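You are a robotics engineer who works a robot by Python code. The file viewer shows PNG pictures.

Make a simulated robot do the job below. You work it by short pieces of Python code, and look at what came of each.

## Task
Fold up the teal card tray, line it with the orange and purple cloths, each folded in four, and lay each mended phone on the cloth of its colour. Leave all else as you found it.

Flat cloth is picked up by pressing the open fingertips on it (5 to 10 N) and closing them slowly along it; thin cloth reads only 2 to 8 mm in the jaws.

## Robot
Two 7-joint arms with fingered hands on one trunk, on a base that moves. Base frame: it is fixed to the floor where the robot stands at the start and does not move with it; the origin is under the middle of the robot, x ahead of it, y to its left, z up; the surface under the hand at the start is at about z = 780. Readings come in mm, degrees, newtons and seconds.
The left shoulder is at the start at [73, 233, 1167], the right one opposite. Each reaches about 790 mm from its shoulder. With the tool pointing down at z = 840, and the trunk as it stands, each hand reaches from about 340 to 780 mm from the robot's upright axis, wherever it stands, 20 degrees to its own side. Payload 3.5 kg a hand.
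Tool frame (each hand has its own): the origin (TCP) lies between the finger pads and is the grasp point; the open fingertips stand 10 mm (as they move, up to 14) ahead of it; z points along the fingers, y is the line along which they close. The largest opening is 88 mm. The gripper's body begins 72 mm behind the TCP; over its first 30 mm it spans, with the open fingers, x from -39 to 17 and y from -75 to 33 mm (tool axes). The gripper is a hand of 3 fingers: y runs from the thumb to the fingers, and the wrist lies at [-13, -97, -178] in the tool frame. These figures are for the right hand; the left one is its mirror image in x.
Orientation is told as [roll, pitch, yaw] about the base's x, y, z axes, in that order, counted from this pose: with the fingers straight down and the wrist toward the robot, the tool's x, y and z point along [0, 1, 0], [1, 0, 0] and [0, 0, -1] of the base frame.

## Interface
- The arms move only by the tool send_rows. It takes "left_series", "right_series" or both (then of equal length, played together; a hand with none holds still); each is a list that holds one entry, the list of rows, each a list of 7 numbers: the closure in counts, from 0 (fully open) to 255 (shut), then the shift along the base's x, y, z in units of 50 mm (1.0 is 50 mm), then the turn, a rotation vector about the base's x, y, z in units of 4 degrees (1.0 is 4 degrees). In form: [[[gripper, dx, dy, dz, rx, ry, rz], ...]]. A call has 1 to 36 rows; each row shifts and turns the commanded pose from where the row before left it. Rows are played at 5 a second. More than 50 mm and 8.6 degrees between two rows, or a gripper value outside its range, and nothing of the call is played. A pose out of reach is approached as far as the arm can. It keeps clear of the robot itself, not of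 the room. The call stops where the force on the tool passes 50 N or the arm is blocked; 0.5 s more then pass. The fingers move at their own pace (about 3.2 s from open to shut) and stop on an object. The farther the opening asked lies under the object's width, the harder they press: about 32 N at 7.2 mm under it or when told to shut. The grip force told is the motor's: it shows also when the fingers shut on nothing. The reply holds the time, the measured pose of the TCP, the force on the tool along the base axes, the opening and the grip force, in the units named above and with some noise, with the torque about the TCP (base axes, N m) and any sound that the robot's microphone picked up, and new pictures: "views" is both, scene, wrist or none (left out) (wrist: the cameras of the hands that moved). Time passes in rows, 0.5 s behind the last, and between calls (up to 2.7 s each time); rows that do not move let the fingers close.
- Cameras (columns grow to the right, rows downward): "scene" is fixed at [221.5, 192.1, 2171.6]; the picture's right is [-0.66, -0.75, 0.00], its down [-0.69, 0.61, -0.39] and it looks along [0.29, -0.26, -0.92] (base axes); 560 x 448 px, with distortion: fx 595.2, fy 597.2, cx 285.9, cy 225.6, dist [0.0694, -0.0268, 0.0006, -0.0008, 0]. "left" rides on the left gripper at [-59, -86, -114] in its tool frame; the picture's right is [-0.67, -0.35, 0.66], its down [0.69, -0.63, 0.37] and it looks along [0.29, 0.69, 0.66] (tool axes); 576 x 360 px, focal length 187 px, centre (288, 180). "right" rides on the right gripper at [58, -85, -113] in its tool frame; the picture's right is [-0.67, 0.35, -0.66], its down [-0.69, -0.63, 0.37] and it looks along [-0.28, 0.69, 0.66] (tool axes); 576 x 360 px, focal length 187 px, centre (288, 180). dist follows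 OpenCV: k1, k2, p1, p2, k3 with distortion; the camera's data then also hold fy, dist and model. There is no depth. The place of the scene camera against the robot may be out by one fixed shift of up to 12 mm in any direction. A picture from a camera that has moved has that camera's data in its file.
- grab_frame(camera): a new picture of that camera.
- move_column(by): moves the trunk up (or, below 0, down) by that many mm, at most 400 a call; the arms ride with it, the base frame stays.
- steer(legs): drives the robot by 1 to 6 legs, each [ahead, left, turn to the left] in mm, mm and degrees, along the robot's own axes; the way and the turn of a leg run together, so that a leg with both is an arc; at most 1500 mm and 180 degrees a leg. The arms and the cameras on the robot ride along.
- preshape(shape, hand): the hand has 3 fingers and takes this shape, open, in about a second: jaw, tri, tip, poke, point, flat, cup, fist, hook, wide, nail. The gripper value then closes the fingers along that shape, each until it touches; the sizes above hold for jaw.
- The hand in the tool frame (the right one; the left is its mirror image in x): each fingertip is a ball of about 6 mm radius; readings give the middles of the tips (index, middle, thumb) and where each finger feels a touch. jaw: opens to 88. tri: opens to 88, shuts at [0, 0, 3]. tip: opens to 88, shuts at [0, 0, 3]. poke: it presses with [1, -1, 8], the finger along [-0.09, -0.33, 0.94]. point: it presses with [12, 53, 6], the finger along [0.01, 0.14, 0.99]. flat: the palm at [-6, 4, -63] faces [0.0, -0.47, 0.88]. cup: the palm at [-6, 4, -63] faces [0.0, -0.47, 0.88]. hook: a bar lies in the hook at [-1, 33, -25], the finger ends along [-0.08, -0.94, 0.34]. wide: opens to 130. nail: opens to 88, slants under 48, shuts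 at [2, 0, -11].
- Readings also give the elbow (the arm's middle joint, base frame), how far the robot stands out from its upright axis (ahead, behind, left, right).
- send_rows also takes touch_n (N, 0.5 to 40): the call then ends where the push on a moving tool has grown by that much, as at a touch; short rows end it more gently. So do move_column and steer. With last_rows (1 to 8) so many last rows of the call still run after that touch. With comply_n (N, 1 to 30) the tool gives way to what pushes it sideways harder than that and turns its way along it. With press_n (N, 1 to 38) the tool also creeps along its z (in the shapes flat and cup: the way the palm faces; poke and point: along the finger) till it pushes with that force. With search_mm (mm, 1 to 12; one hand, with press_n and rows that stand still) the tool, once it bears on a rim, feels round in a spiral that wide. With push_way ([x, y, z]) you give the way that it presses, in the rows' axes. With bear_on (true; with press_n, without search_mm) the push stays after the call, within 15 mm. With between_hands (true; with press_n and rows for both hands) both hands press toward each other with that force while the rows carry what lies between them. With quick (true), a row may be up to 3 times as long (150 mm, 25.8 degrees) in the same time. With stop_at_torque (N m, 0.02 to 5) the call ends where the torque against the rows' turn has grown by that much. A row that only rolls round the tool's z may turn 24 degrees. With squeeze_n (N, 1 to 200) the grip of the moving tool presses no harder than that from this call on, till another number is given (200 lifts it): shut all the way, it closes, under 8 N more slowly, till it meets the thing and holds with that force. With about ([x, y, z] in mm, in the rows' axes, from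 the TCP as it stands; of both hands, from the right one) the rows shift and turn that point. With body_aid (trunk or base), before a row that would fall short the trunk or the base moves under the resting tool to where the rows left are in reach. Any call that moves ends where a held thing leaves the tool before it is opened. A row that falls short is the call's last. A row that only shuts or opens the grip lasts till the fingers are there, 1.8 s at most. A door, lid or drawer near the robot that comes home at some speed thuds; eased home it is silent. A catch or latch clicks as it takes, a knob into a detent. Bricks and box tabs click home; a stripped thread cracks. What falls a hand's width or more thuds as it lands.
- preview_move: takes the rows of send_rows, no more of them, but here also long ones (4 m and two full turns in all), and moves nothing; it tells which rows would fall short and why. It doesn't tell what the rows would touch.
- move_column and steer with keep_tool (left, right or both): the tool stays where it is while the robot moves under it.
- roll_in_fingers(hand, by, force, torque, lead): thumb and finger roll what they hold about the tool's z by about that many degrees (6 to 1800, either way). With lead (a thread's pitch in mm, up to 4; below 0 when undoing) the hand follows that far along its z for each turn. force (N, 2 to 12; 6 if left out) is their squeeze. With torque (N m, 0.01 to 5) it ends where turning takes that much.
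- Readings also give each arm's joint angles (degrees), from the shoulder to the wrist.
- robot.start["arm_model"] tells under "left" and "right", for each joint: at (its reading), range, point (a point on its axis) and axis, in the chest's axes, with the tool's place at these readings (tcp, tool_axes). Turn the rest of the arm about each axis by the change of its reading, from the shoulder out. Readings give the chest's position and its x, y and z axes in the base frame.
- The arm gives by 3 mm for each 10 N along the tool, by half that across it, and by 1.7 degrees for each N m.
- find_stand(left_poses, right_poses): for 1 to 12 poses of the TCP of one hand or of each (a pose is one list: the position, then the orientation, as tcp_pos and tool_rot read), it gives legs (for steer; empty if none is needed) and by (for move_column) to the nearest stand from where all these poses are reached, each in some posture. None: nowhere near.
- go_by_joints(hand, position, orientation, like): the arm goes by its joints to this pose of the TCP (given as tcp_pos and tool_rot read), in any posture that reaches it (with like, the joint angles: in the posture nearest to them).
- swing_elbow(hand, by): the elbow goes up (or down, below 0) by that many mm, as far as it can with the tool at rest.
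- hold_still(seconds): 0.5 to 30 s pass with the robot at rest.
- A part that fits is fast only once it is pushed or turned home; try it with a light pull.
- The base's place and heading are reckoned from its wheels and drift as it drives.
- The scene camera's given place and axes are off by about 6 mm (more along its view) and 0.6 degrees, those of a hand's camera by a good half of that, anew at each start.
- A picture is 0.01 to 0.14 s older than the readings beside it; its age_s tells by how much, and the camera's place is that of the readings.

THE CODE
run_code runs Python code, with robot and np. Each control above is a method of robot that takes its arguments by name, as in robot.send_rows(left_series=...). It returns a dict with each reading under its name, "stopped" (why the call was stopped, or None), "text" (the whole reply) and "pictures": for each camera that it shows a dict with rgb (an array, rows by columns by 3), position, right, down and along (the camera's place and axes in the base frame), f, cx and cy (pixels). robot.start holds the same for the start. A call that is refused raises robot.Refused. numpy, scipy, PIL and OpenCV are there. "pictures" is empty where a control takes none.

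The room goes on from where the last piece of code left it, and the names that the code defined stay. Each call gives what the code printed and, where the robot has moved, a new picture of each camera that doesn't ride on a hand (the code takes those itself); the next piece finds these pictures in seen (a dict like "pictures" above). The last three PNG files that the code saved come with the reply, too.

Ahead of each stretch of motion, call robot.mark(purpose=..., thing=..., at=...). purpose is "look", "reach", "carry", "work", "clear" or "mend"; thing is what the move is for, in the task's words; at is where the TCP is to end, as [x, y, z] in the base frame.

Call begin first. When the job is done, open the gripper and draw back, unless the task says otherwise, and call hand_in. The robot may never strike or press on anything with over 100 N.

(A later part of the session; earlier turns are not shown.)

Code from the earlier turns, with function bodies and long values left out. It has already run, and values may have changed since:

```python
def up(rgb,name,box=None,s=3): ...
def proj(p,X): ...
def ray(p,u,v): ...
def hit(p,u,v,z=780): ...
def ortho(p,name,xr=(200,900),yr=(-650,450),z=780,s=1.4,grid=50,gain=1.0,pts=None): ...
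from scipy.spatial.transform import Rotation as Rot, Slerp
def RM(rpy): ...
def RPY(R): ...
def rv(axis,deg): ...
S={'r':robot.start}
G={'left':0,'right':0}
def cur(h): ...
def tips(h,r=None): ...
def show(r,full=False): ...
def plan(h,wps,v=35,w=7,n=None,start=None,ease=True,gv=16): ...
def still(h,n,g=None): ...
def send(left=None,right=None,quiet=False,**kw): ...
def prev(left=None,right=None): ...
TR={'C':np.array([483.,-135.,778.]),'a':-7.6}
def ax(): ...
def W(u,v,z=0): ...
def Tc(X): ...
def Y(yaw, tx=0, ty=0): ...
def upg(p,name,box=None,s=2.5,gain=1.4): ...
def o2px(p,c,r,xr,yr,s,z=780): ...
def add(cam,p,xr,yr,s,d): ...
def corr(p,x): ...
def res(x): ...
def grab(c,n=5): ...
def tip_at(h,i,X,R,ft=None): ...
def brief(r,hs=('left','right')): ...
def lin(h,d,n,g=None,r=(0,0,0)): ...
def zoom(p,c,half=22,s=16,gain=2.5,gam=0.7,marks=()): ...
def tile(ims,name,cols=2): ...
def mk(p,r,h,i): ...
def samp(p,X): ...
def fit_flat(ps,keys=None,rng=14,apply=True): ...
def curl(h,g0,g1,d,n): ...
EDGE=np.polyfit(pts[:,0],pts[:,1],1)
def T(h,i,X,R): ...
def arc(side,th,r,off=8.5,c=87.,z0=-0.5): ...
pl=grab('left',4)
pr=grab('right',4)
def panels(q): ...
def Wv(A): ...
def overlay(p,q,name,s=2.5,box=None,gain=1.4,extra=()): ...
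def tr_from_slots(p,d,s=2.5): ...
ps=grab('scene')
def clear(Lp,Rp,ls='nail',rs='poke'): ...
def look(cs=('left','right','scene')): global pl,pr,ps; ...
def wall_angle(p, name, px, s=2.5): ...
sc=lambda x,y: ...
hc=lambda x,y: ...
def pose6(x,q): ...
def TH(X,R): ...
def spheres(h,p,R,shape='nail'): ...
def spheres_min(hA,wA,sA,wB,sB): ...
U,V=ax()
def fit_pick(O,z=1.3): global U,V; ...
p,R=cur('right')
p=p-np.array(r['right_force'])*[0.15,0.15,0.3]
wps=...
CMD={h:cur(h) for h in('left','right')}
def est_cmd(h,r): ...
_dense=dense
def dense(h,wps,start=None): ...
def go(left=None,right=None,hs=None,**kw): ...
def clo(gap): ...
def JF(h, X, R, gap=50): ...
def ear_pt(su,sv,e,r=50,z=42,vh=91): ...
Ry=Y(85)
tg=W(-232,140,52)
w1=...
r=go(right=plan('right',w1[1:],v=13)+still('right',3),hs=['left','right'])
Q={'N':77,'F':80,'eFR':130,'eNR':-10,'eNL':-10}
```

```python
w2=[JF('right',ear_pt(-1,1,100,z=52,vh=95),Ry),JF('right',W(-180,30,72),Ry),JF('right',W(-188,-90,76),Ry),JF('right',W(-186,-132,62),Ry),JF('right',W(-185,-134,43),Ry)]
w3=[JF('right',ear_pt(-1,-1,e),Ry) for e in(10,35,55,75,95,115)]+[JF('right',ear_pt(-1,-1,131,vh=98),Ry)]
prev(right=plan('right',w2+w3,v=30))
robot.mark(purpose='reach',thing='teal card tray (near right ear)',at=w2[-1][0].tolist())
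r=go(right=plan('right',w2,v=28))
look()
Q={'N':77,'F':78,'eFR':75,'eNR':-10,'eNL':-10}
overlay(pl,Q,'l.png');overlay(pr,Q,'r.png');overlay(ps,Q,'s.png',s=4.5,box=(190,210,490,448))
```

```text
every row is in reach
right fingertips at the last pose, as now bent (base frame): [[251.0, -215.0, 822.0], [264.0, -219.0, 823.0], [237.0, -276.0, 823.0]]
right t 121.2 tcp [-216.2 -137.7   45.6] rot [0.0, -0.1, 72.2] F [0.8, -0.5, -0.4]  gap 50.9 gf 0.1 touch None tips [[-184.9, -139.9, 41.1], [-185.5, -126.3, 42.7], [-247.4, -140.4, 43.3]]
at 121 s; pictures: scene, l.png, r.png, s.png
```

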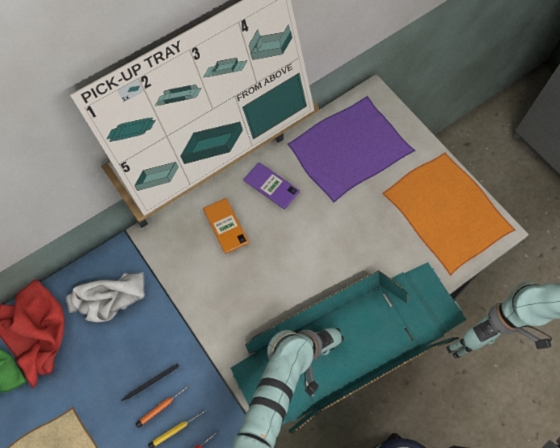

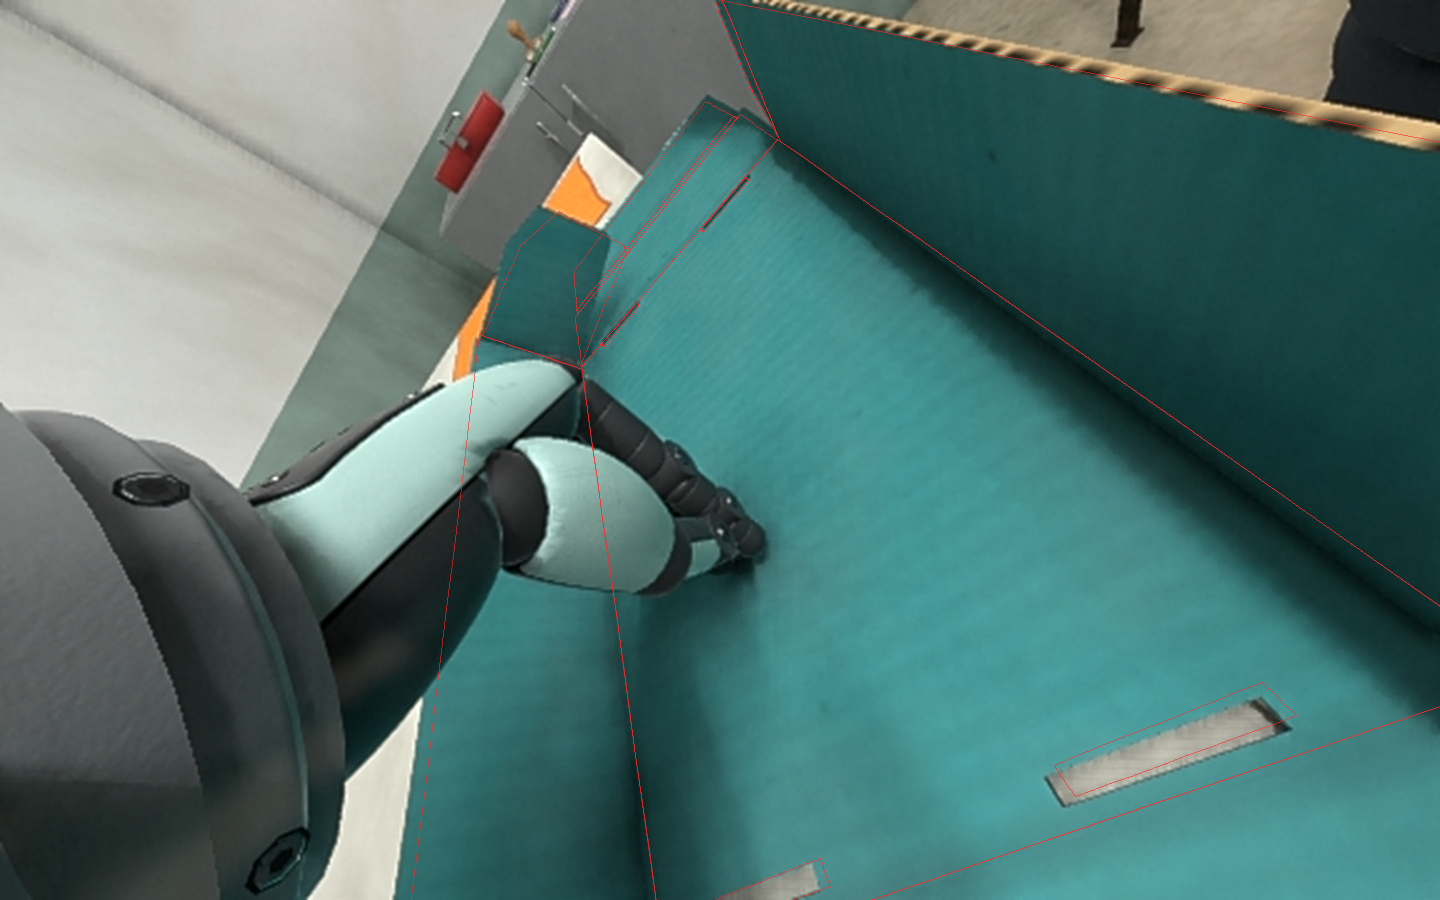

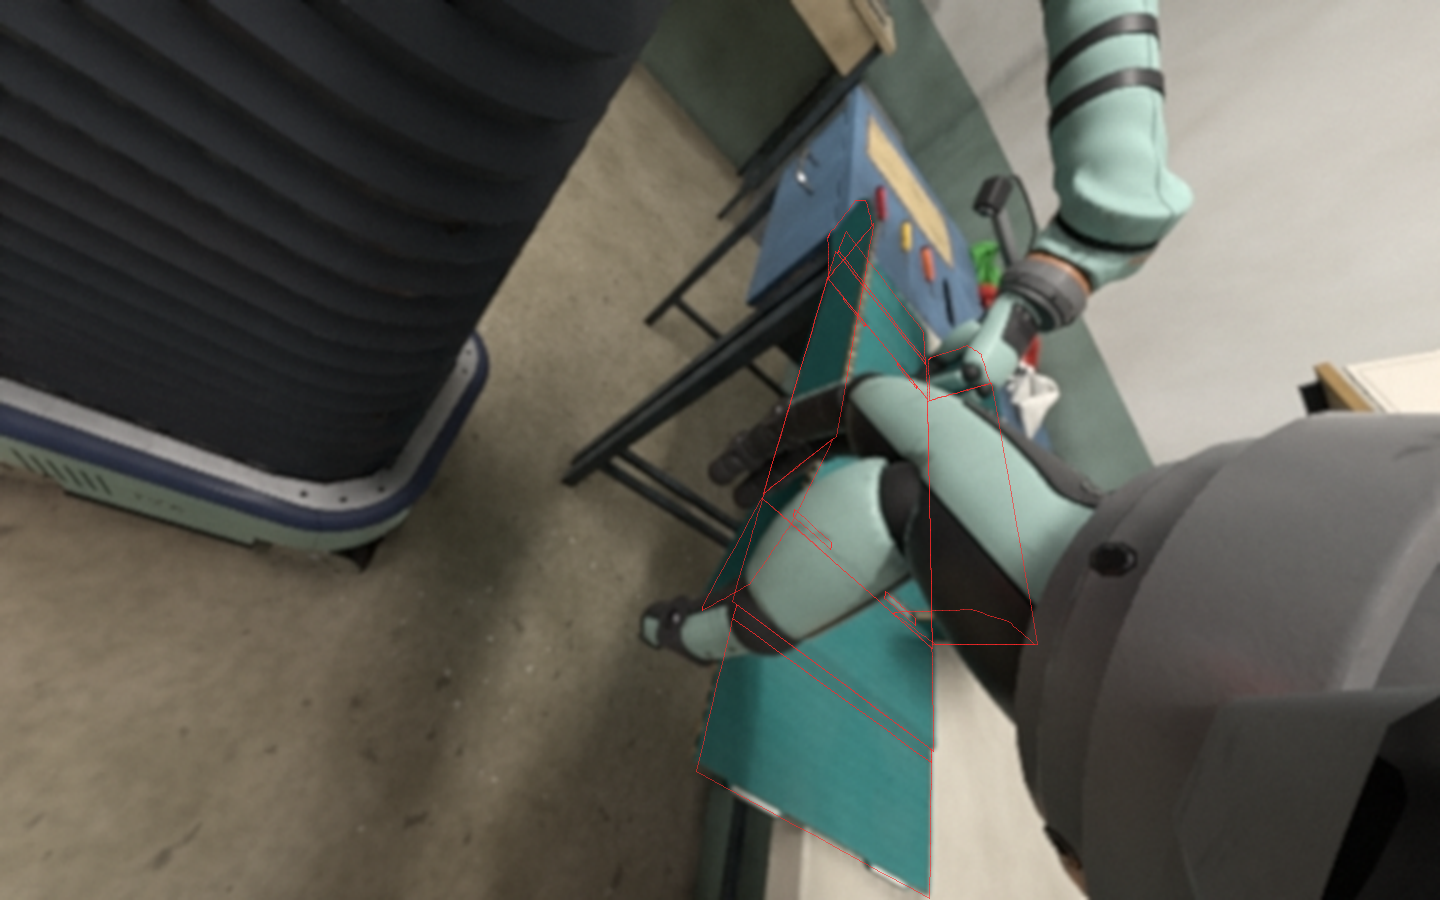

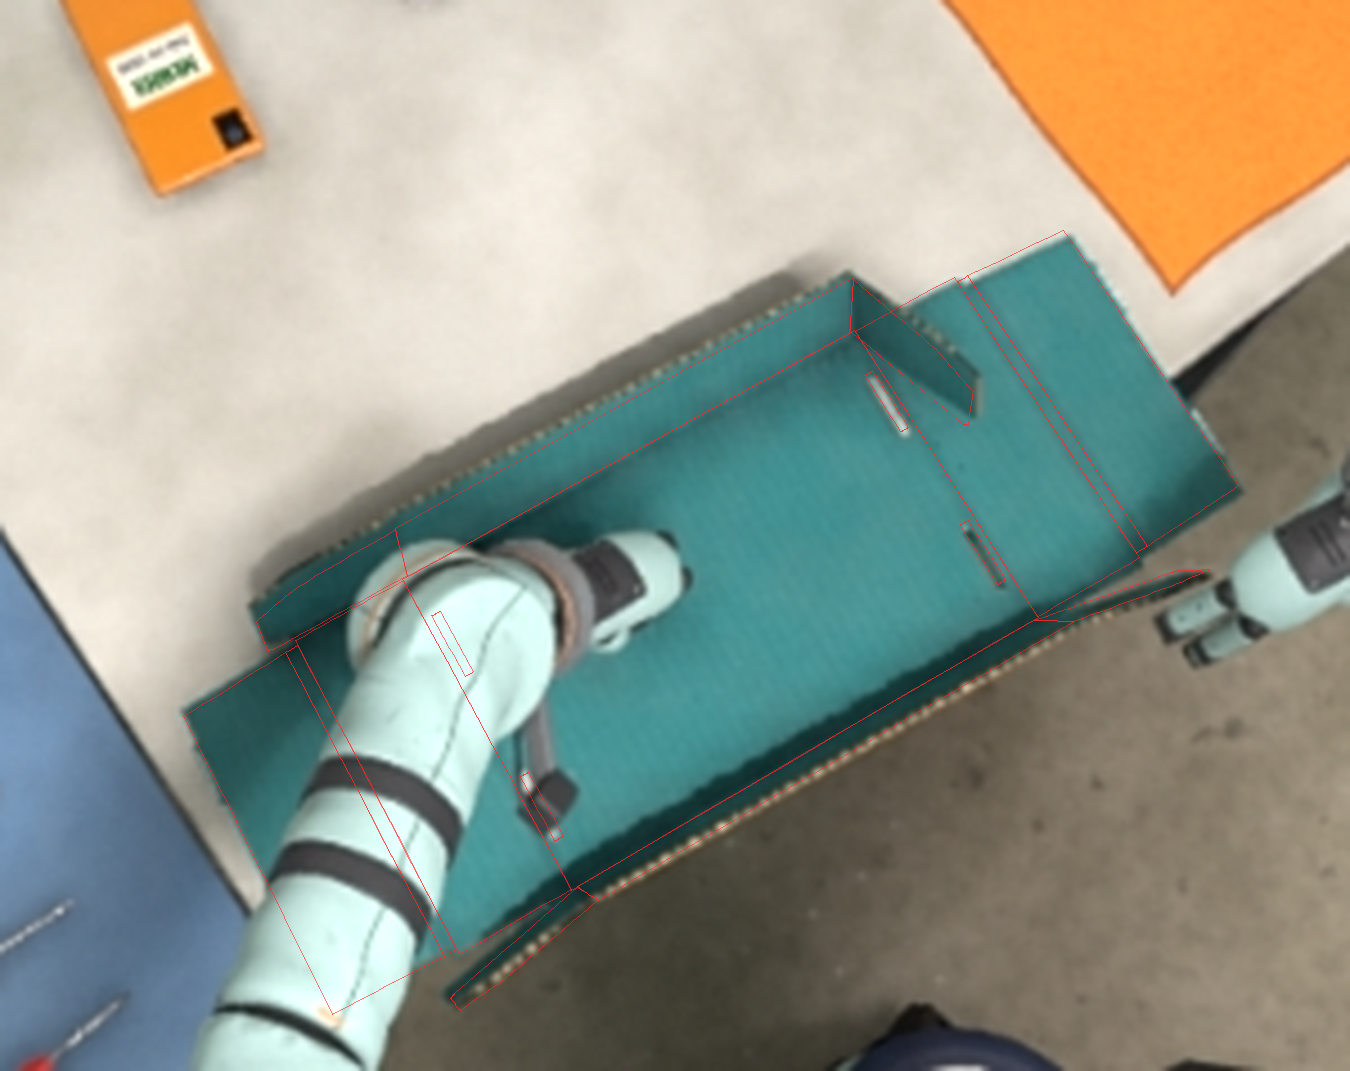

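```python
robot.mark(purpose='work',thing='teal card tray (near right ear)',at=w3[-1][0].tolist())
r=go(right=plan('right',w3,v=13)+still('right',3),hs=['left','right'])
look(['left','right'])
Q={'N':77,'F':75,'eFR':72,'eNR':138,'eNL':-10}
overlay(pl,Q,'l.png');overlay(pr,Q,'r.png')
# plan the end flap: finger-pair path (s inward from the end crease, z), hand tilt
def endpose(h,s,z,v,tilt,yaw=90,gap=50):
    su=-1 if h=='right' else 1
    return JF(h,W(su*(138.5-s),v,z),Y(-su*yaw,tilt),gap)
def flap(th,rho=117,off=8):
    t=np.radians(th); return -rho*np.cos(t)-off*np.sin(t), -0.5+rho*np.sin(t)-off*np.cos(t)
wa=[JF('right',ear_pt(-1,-1,100,z=50,vh=95),Ry),JF('right',W(-190,-50,62),Y(85,-12)),endpose('right',-140,40,-48,-40,85),endpose('right',-150,0,-48,-58,85),endpose('right',-140,-18,-48,-62,85),endpose('right',-120,-16,-48,-62,85)]
wb=[endpose('right',*flap(th),v,tl,yw) for th,v,tl,yw in[(10,-48,-62,85),(25,-46,-60,86),(45,-38,-56,88),(65,-25,-53,90),(85,-15,-52,90)]]
for w in wa+wb: print(Tc(w[0]),Tc(w[0]+w[1]@[0,-31,4]),Tc(w[0]+w[1]@[-13,-97,-178]),Tc(w[0]+w[1]@[58,-85,-113]))
_=prev(right=plan('right',wa+wb,v=45,w=8.3,ease=False))
```

```text
left t 125.1 tcp [52.3 15.7 10.1] rot [0.1, -0.2, -96.8] F [1.6, 5.7, 27.6] [2.79, 5.2, 25.58] gap 0.0 gf 15.3 touch [None, None, [1.8, 0.2, 2.8]] tips [[52.7, 11.7, 8.0], [51.9, 25.2, 8.0], [50.7, 17.4, 8.7]] 27
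right t 125.1 tcp [-144.   -54.3   45. ] rot [-0.1, -0.1, 72.3] F [0.5, -0.3, 0.8] [0.33, -0.31, 0.82] gap 50.5 gf 0.1 touch [None, [-15.3, 45.1, -17.6], None] tips [[-112.6, -56.5, 40.4], [-115.1, -43.1, 41.9], [-175.2, -56.9, 42.7]] 
[-167.6  -48.6   54. ] [-198.4  -51.4   50. ] [-265.3  -44.2  232. ] [-247.2 -113.8  167. ]
[-220.9  -54.7   59.5] [-250.2  -57.3   49.1] [-353.4  -53.3  213.4] [-322.  -121.8  152.3]
[-304.5  -52.3   23.1] [-325.6  -54.1    0.1] [-493.7  -55.8   97.1] [-436.7 -122.1   55.1]
[-308.1  -51.7  -24.2] [-321.1  -52.9  -52.6] [-510.8  -56.4  -12.1] [-443.4 -121.8  -36.4]
[-296.3  -51.6  -43.5] [-307.3  -52.5  -72.7] [-499.4  -56.3  -45.6] [-430.4 -121.5  -65.5]
[-276.3  -51.6  -41.5] [-287.3  -52.5  -70.7] [-479.4  -56.3  -43.6] [-410.4 -121.5  -63.5]
[-273.   -51.6  -13.6] [-283.9  -52.5  -42.8] [-476.   -56.3  -15.6] [-407.  -121.5  -35.6]
[-266.7  -49.3   16.8] [-278.7  -50.2  -12. ] [-469.8  -50.5   21.8] [-402.7 -117.    -0.3]
[-247.5  -40.7   53.1] [-261.5  -41.2   25.2] [-449.6  -34.8   72.2] [-386.6 -103.6   45.8]
[-217.   -27.    79.8] [-232.5  -27.    52.6] [-417.6  -14.   109.5] [-358.4  -85.    79.9]
[-178.9  -17.    93.4] [-194.8  -17.    66.5] [-378.9   -4.   126.5] [-320.3  -75.    96. ]
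right hand would fall short: row 7, 8 (row 7: joint 5 at its end (1 is at the shoulder); short by 12.0 mm and 5.0 degrees; another posture of the arm reaches the last pose; with body_aid the robot looks for a place from which the rows are in reach)
right fingertips at the last pose, as now bent (base frame): [[276.0, -265.0, 896.0], [290.0, -270.0, 895.0], [273.0, -305.0, 847.0]]
at 125 s; pictures: scene, l.png, r.png
```

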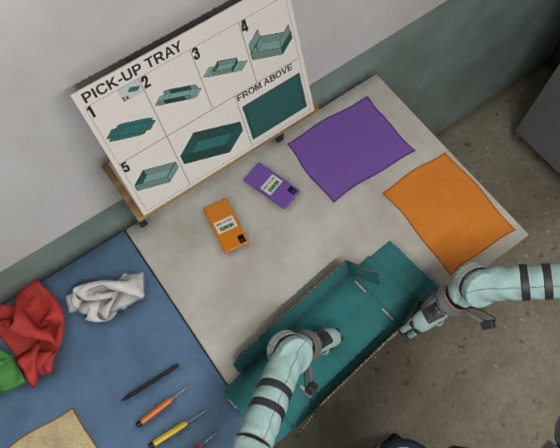

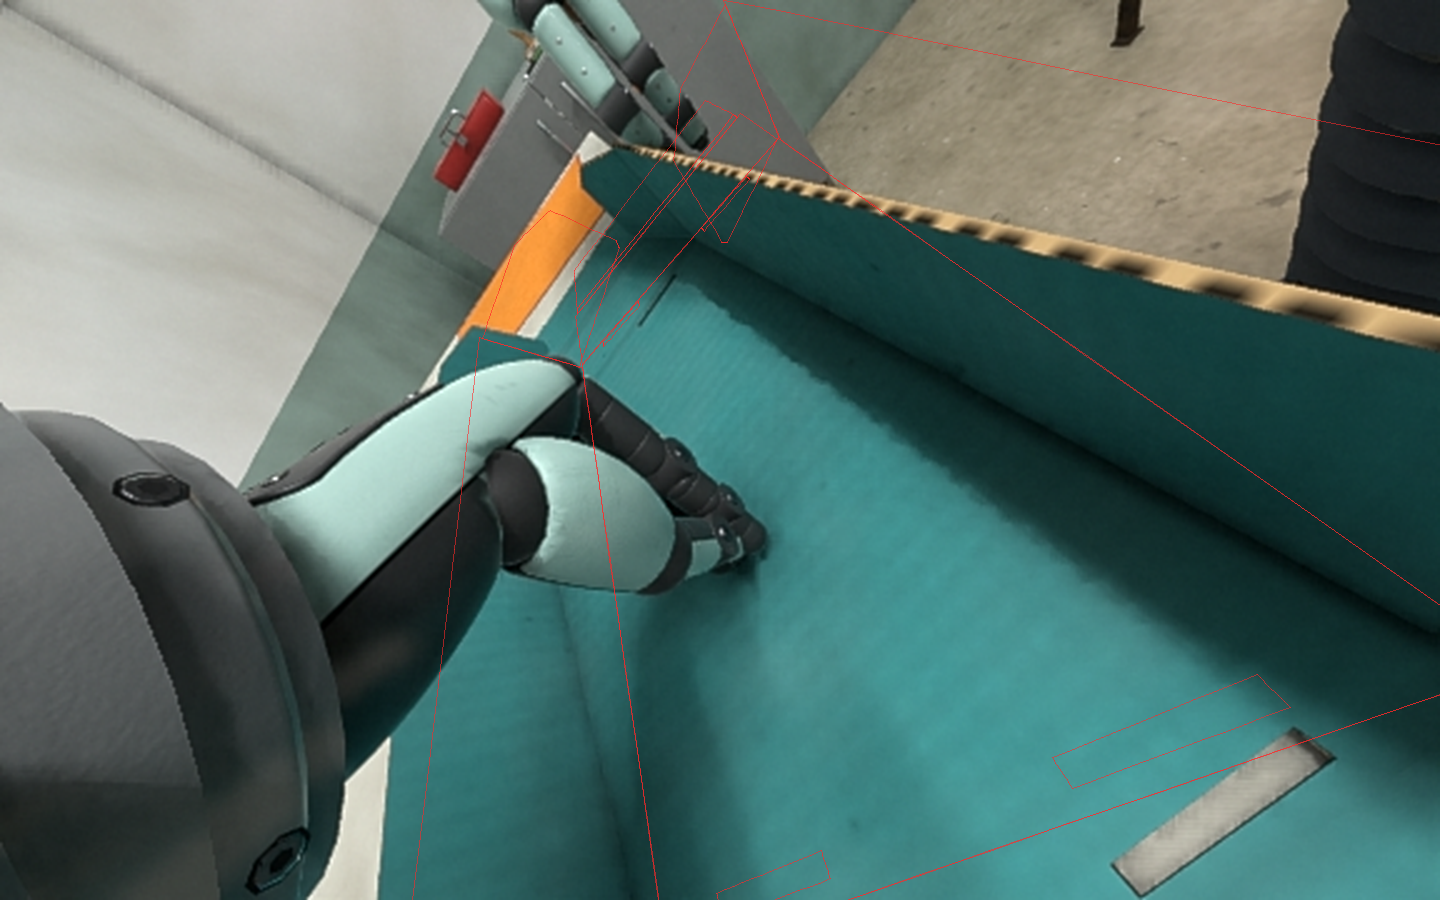

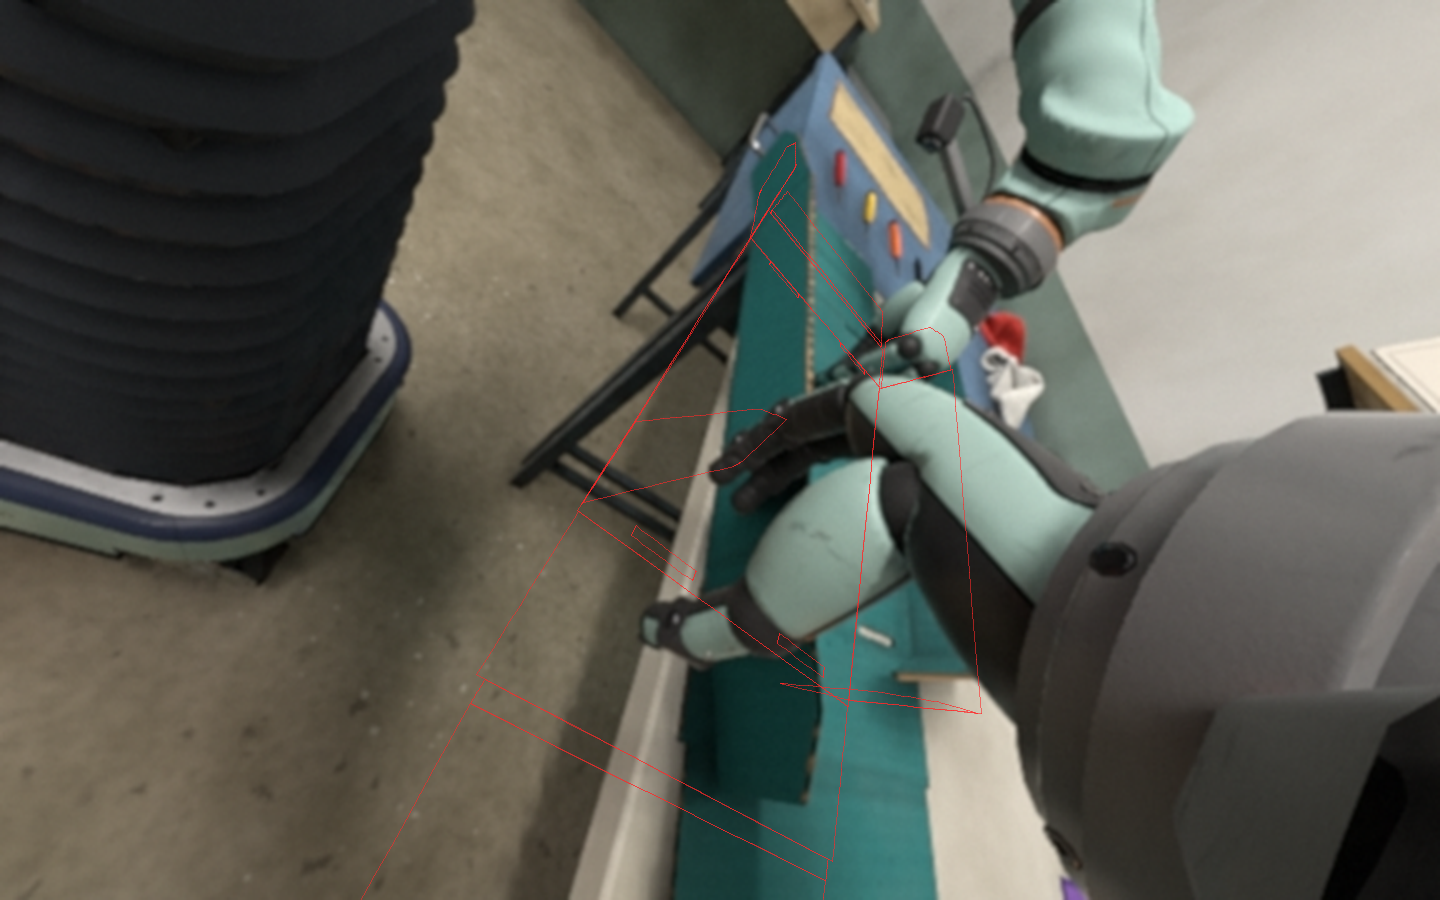

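```python
look()
fit_pick([(pl,(131.8,-45.7),hc(1223,811),1),(pl,(-131.8,-45.7),hc(657,301),.3),(pr,(-131.8,45.7),hc(874,636),.7)])
Q={'N':85,'F':75,'eFR':72,'eNR':15,'eNL':-10}
overlay(pl,Q,'l.png',s=6,box=(180,30,380,180),gain=2);overlay(pr,Q,'r.png',s=5,box=(220,150,440,360),gain=2.2);overlay(ps,Q,'s.png',s=4.5,box=(190,210,490,448))
print(Tc(tips('right')),Tc(tips('left')))
print([Tc([np.polyval(EDGE,y)+1.6,y,779]) for y in(-380,-127,140)])
```

```text
{'C': array([363.8, -98.9, 781. ]), 'a': np.float64(0.4654915059846562)} [ 0.1 -0.2  0.5 -0.6 -0.4  0.5]
[[-114.7 -113.7   40.4]
 [-120.1 -101.3   41.9]
 [-175.4 -128.3   42.7]] [[31.  -9.8  8. ]
 [27.1  3.1  8. ]
 [27.7 -4.8  8.7]]
[array([-280.3, -106.3,   -2. ]), array([-27.5, -79.5,  -2. ]), array([239.3, -51.2,  -2. ])]
at 125 s; pictures: l.png, r.png, s.png
```

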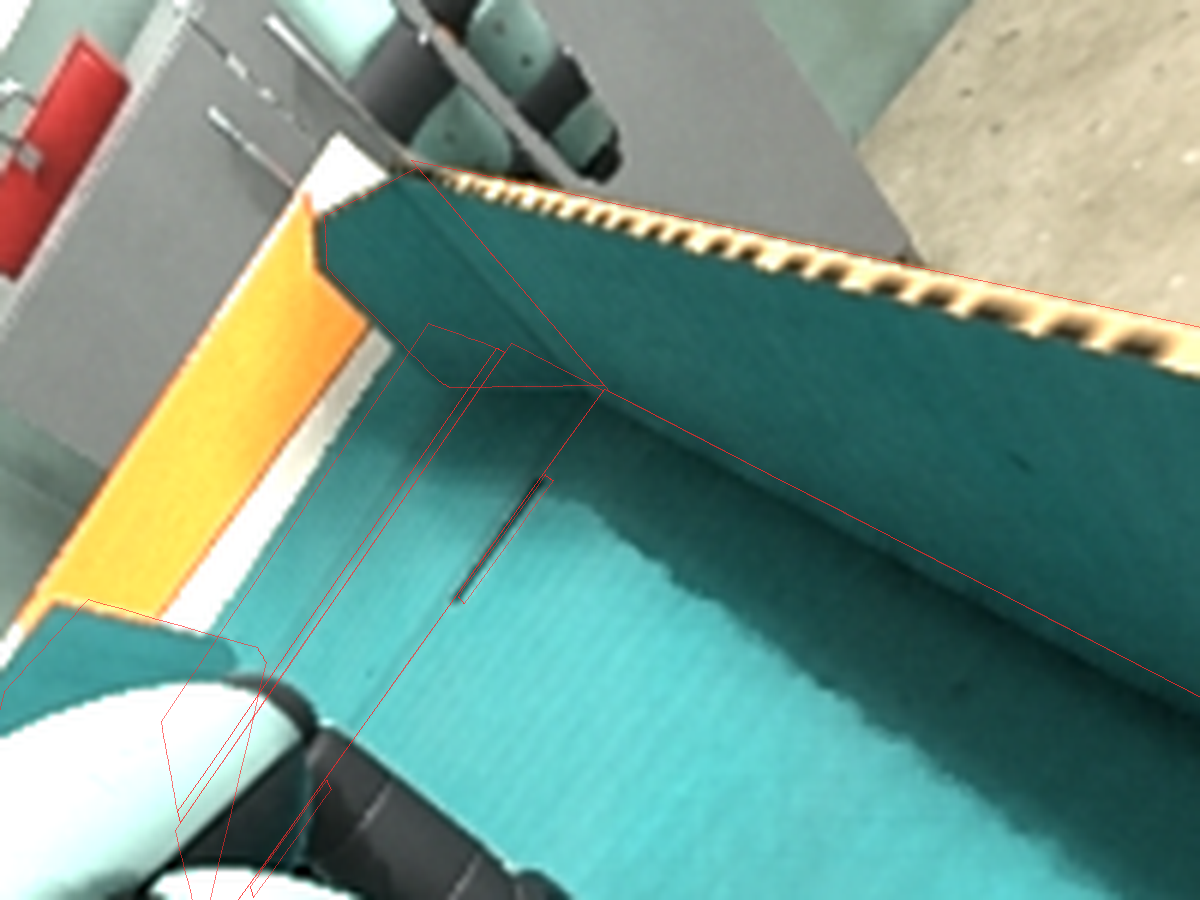

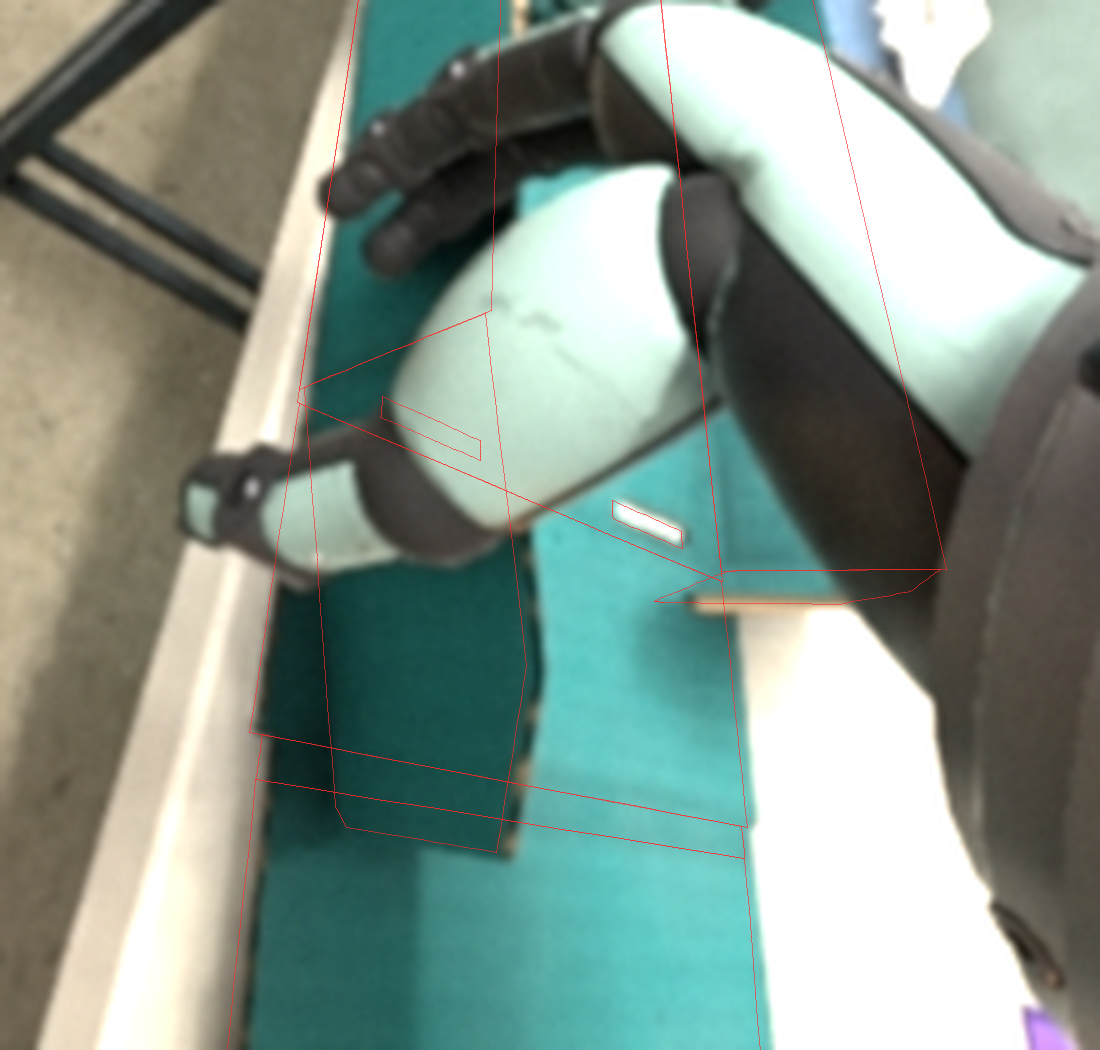

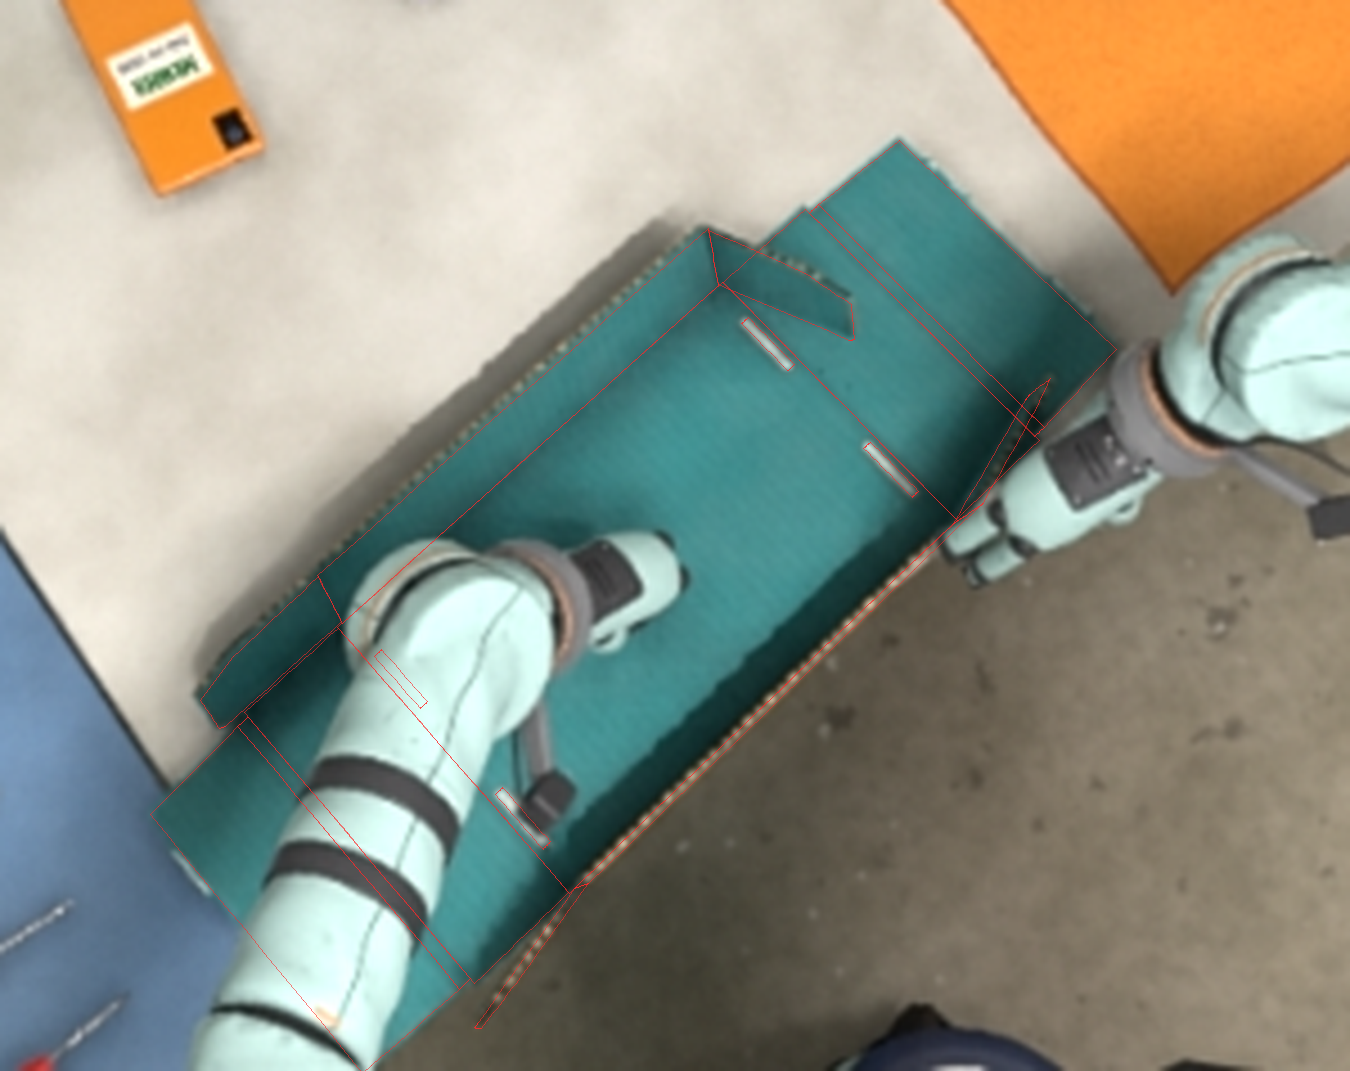

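```python
def ear_path(h,sv,es,r0=64):
    su=-1 if h=='right' else 1; out=[]
    for e in es:
        k=np.clip((e-20)/80,0,1)
        R=Y(-su*85,-10,-su*sv*22*(1-k))
        t=np.radians(e); off=8.5+7*abs(np.cos(t)); r=r0-12*np.clip((e-60)/70,0,1); vh=93+5*k; z=30+12*np.clip(e/100,0,1)
        out.append(JF(h,W(su*(135.3+r*np.cos(t)+off*np.sin(t)),sv*(vh-r*np.sin(t)+off*np.cos(t)),z),R))
    return out
w=ear_path('right',-1,[2,20,40,60])
print(Tc(w[0][0]),Tc(w[0][0]+w[0][1]@[0,0,-100]),Tc(w[0][0]+w[0][1]@[0,-31,4]))
robot.mark(purpose='mend',thing='teal card tray (near right ear)',at=w[-1][0].tolist())
r=go(right=plan('right',[JF('right',W(-150,-122,38),Y(80,-4,-10))]+w,v=15,w=6),hs=['left','right'])
look(['left','right'])
Q={'N':80,'F':75,'eFR':72,'eNR':60,'eNL':-10}
overlay(pl,Q,'l.png');overlay(pr,Q,'r.png')
```

```text
[-230.4 -112.3   27.8] [-243.2 -151.   119.1] [-260.3 -113.4   18.7]
left t 128.2 tcp [29.7 -6.7  9.6] rot [0.1, -0.2, -96.8] F [1.7, 6.8, 27.9]  gap 0.0 gf 14.9 touch [None, None, [0.8, 0.4, 2.7]] tips [[32.6, -11.4, 7.8], [29.0, 2.4, 7.9], [27.2, -6.7, 8.9]] 27
right t 128.2 tcp [-208.8  -50.3   34.1] rot [-11.1, -10.0, 85.4] F [0.0, -0.5, 1.2]  gap 50.5 gf 0.0 touch [None, [-10.7, 46.5, -13.2], None] tips [[-177.1, -51.5, 34.1], [-180.3, -37.5, 37.6], [-239.2, -52.5, 26.6]]
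at 128 s; pictures: scene, l.png, r.png
```

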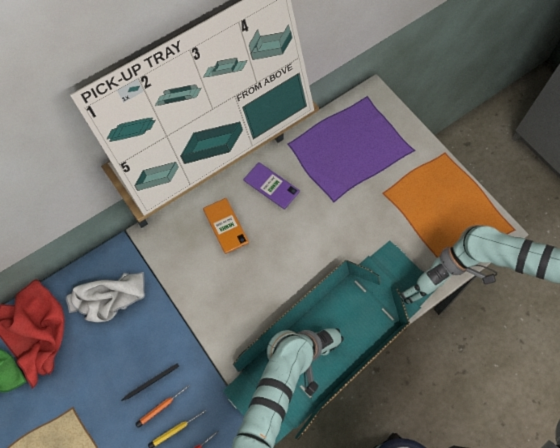

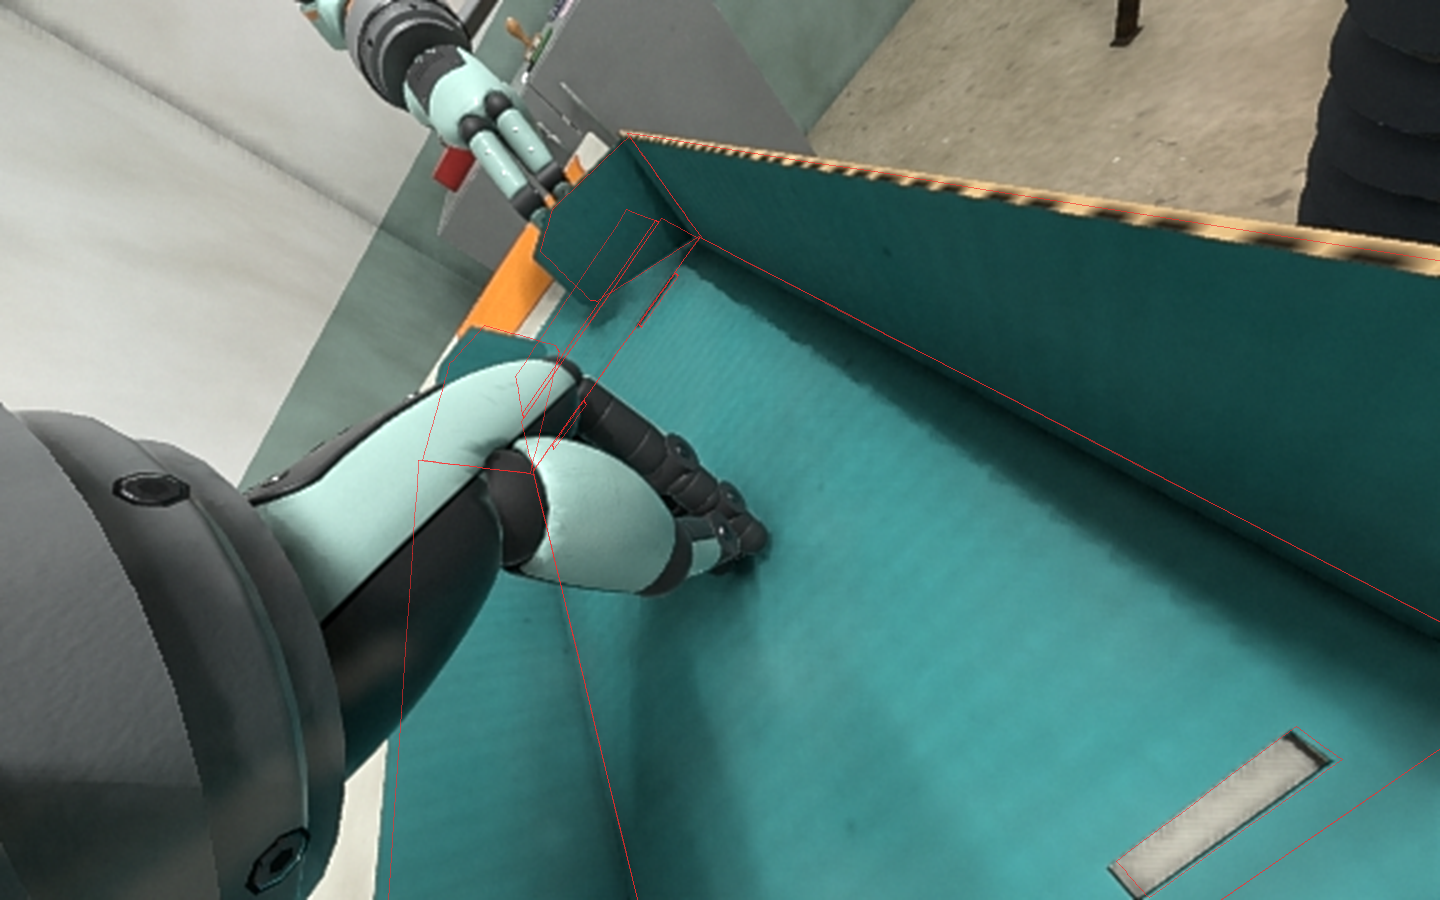

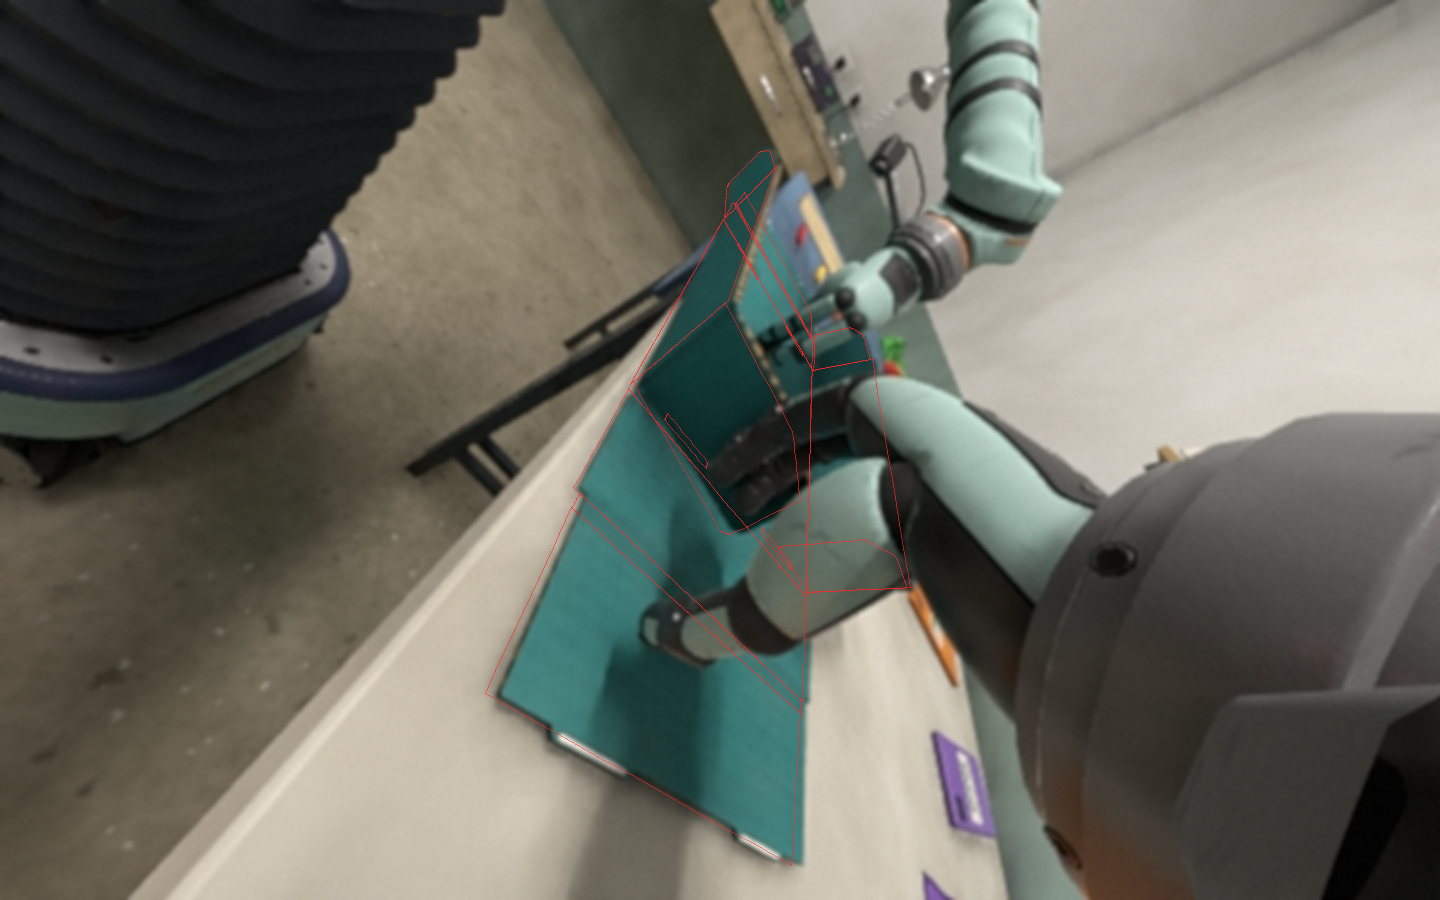

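```python
TR['C']=TR['C']+1.5*V+0.5*U
w=ear_path('right',-1,[80,100,116,128])
robot.mark(purpose='work',thing='teal card tray (near right ear)',at=w[-1][0].tolist())
r=go(right=plan('right',w,v=12,w=6)+still('right',4),hs=['left','right'])
look(['left']); overlay(pl,{'N':75,'F':75,'eFR':72,'eNR':138,'eNL':-10},'l.png')
Rh=(W(-58,8,10.5),Y(88),255)
w=[JF('right',W(-135,-40,58),Y(85,-8)),(*JF('right',W(-150,-32,84),Y(86,-4))[:2],150),(W(-105,-5,88),Y(88),215),(W(-60,8,50),Y(88),255),(W(-58,8,20),Y(88),255),Rh]
print([clear(cur('left'),q,'shut','shut')[0] for q in w])
robot.mark(purpose='reach',thing='teal card tray (hold the base down)',at=Rh[0].tolist())
r=go(right=plan('right',w,v=22,gv=18),squeeze_n=15)
r=go(right=still('right',4),press_n=22,bear_on=True,push_way=[0,0,-1],hs=['left','right'])
look()
Q={'N':76,'F':75,'eFR':72,'eNR':72,'eNL':-10}
overlay(pr,Q,'r.png');overlay(ps,Q,'s.png',s=4.5,box=(190,210,490,448))
```

```text
left t 131.1 tcp [28.7 -7.8  9.9] rot [0.1, -0.3, -96.8] F [-0.7, 4.8, 28.0] [0.62, 5.02, 27.54] gap 0.0 gf 14.8 touch [None, None, [1.1, 0.0, 2.9]] tips [[31.6, -12.6, 8.1], [27.9, 1.3, 8.2], [26.8, -8.1, 8.7]] 27
right t 131.1 tcp [-144.8  -51.7   39.8] rot [0.1, -10.1, 85.5] F [0.2, -1.1, 1.2] [0.15, -0.99, 1.32] gap 49.9 gf 0.0 touch [[9.9, 39.7, -8.9], None, None] tips [[-114.3, -54.1, 41.9], [-115.0, -38.6, 41.7], [-175.2, -54.2, 32.1]] 
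[np.float64(117.3), np.float64(134.1), np.float64(58.6), np.float64(7.9), np.float64(0.6), np.float64(-0.7)]
right t 134.6 tcp [-58.8   9.2  12.1] rot [0.1, -0.1, 88.2] F [0.0, -1.5, 7.3]  gap 0.0 gf 14.7 touch [None, None, [1.1, -4.2, 6.7]] tips [[-55.8, 4.0, 8.6], [-58.3, 18.5, 9.1], [-62.3, 9.7, 10.1]] 
left t 136.0 tcp [27.9 -9.2  9.9] rot [0.2, -0.3, -96.8] F [2.7, 1.7, 27.7] [2.38, 2.53, 26.13] gap 0.0 gf 15.3 touch None tips [[29.7, -14.3, 7.9], [26.0, 0.1, 8.3], [25.3, -6.9, 9.2]] 27
right t 136.0 tcp [-59.    8.7  11.1] rot [0.0, -0.1, 88.2] F [-3.7, -3.3, 22.2] [-2.44, -2.62, 19.05] gap 0.0 gf 15.0 touch [None, None, [1.0, -1.8, 5.5]] tips [[-58.0, 3.6, 7.8], [-59.8, 17.9, 9.5], [-60.4, 9.8, 9.4]] 22
at 136 s; pictures: scene, l.png, r.png, s.png
```

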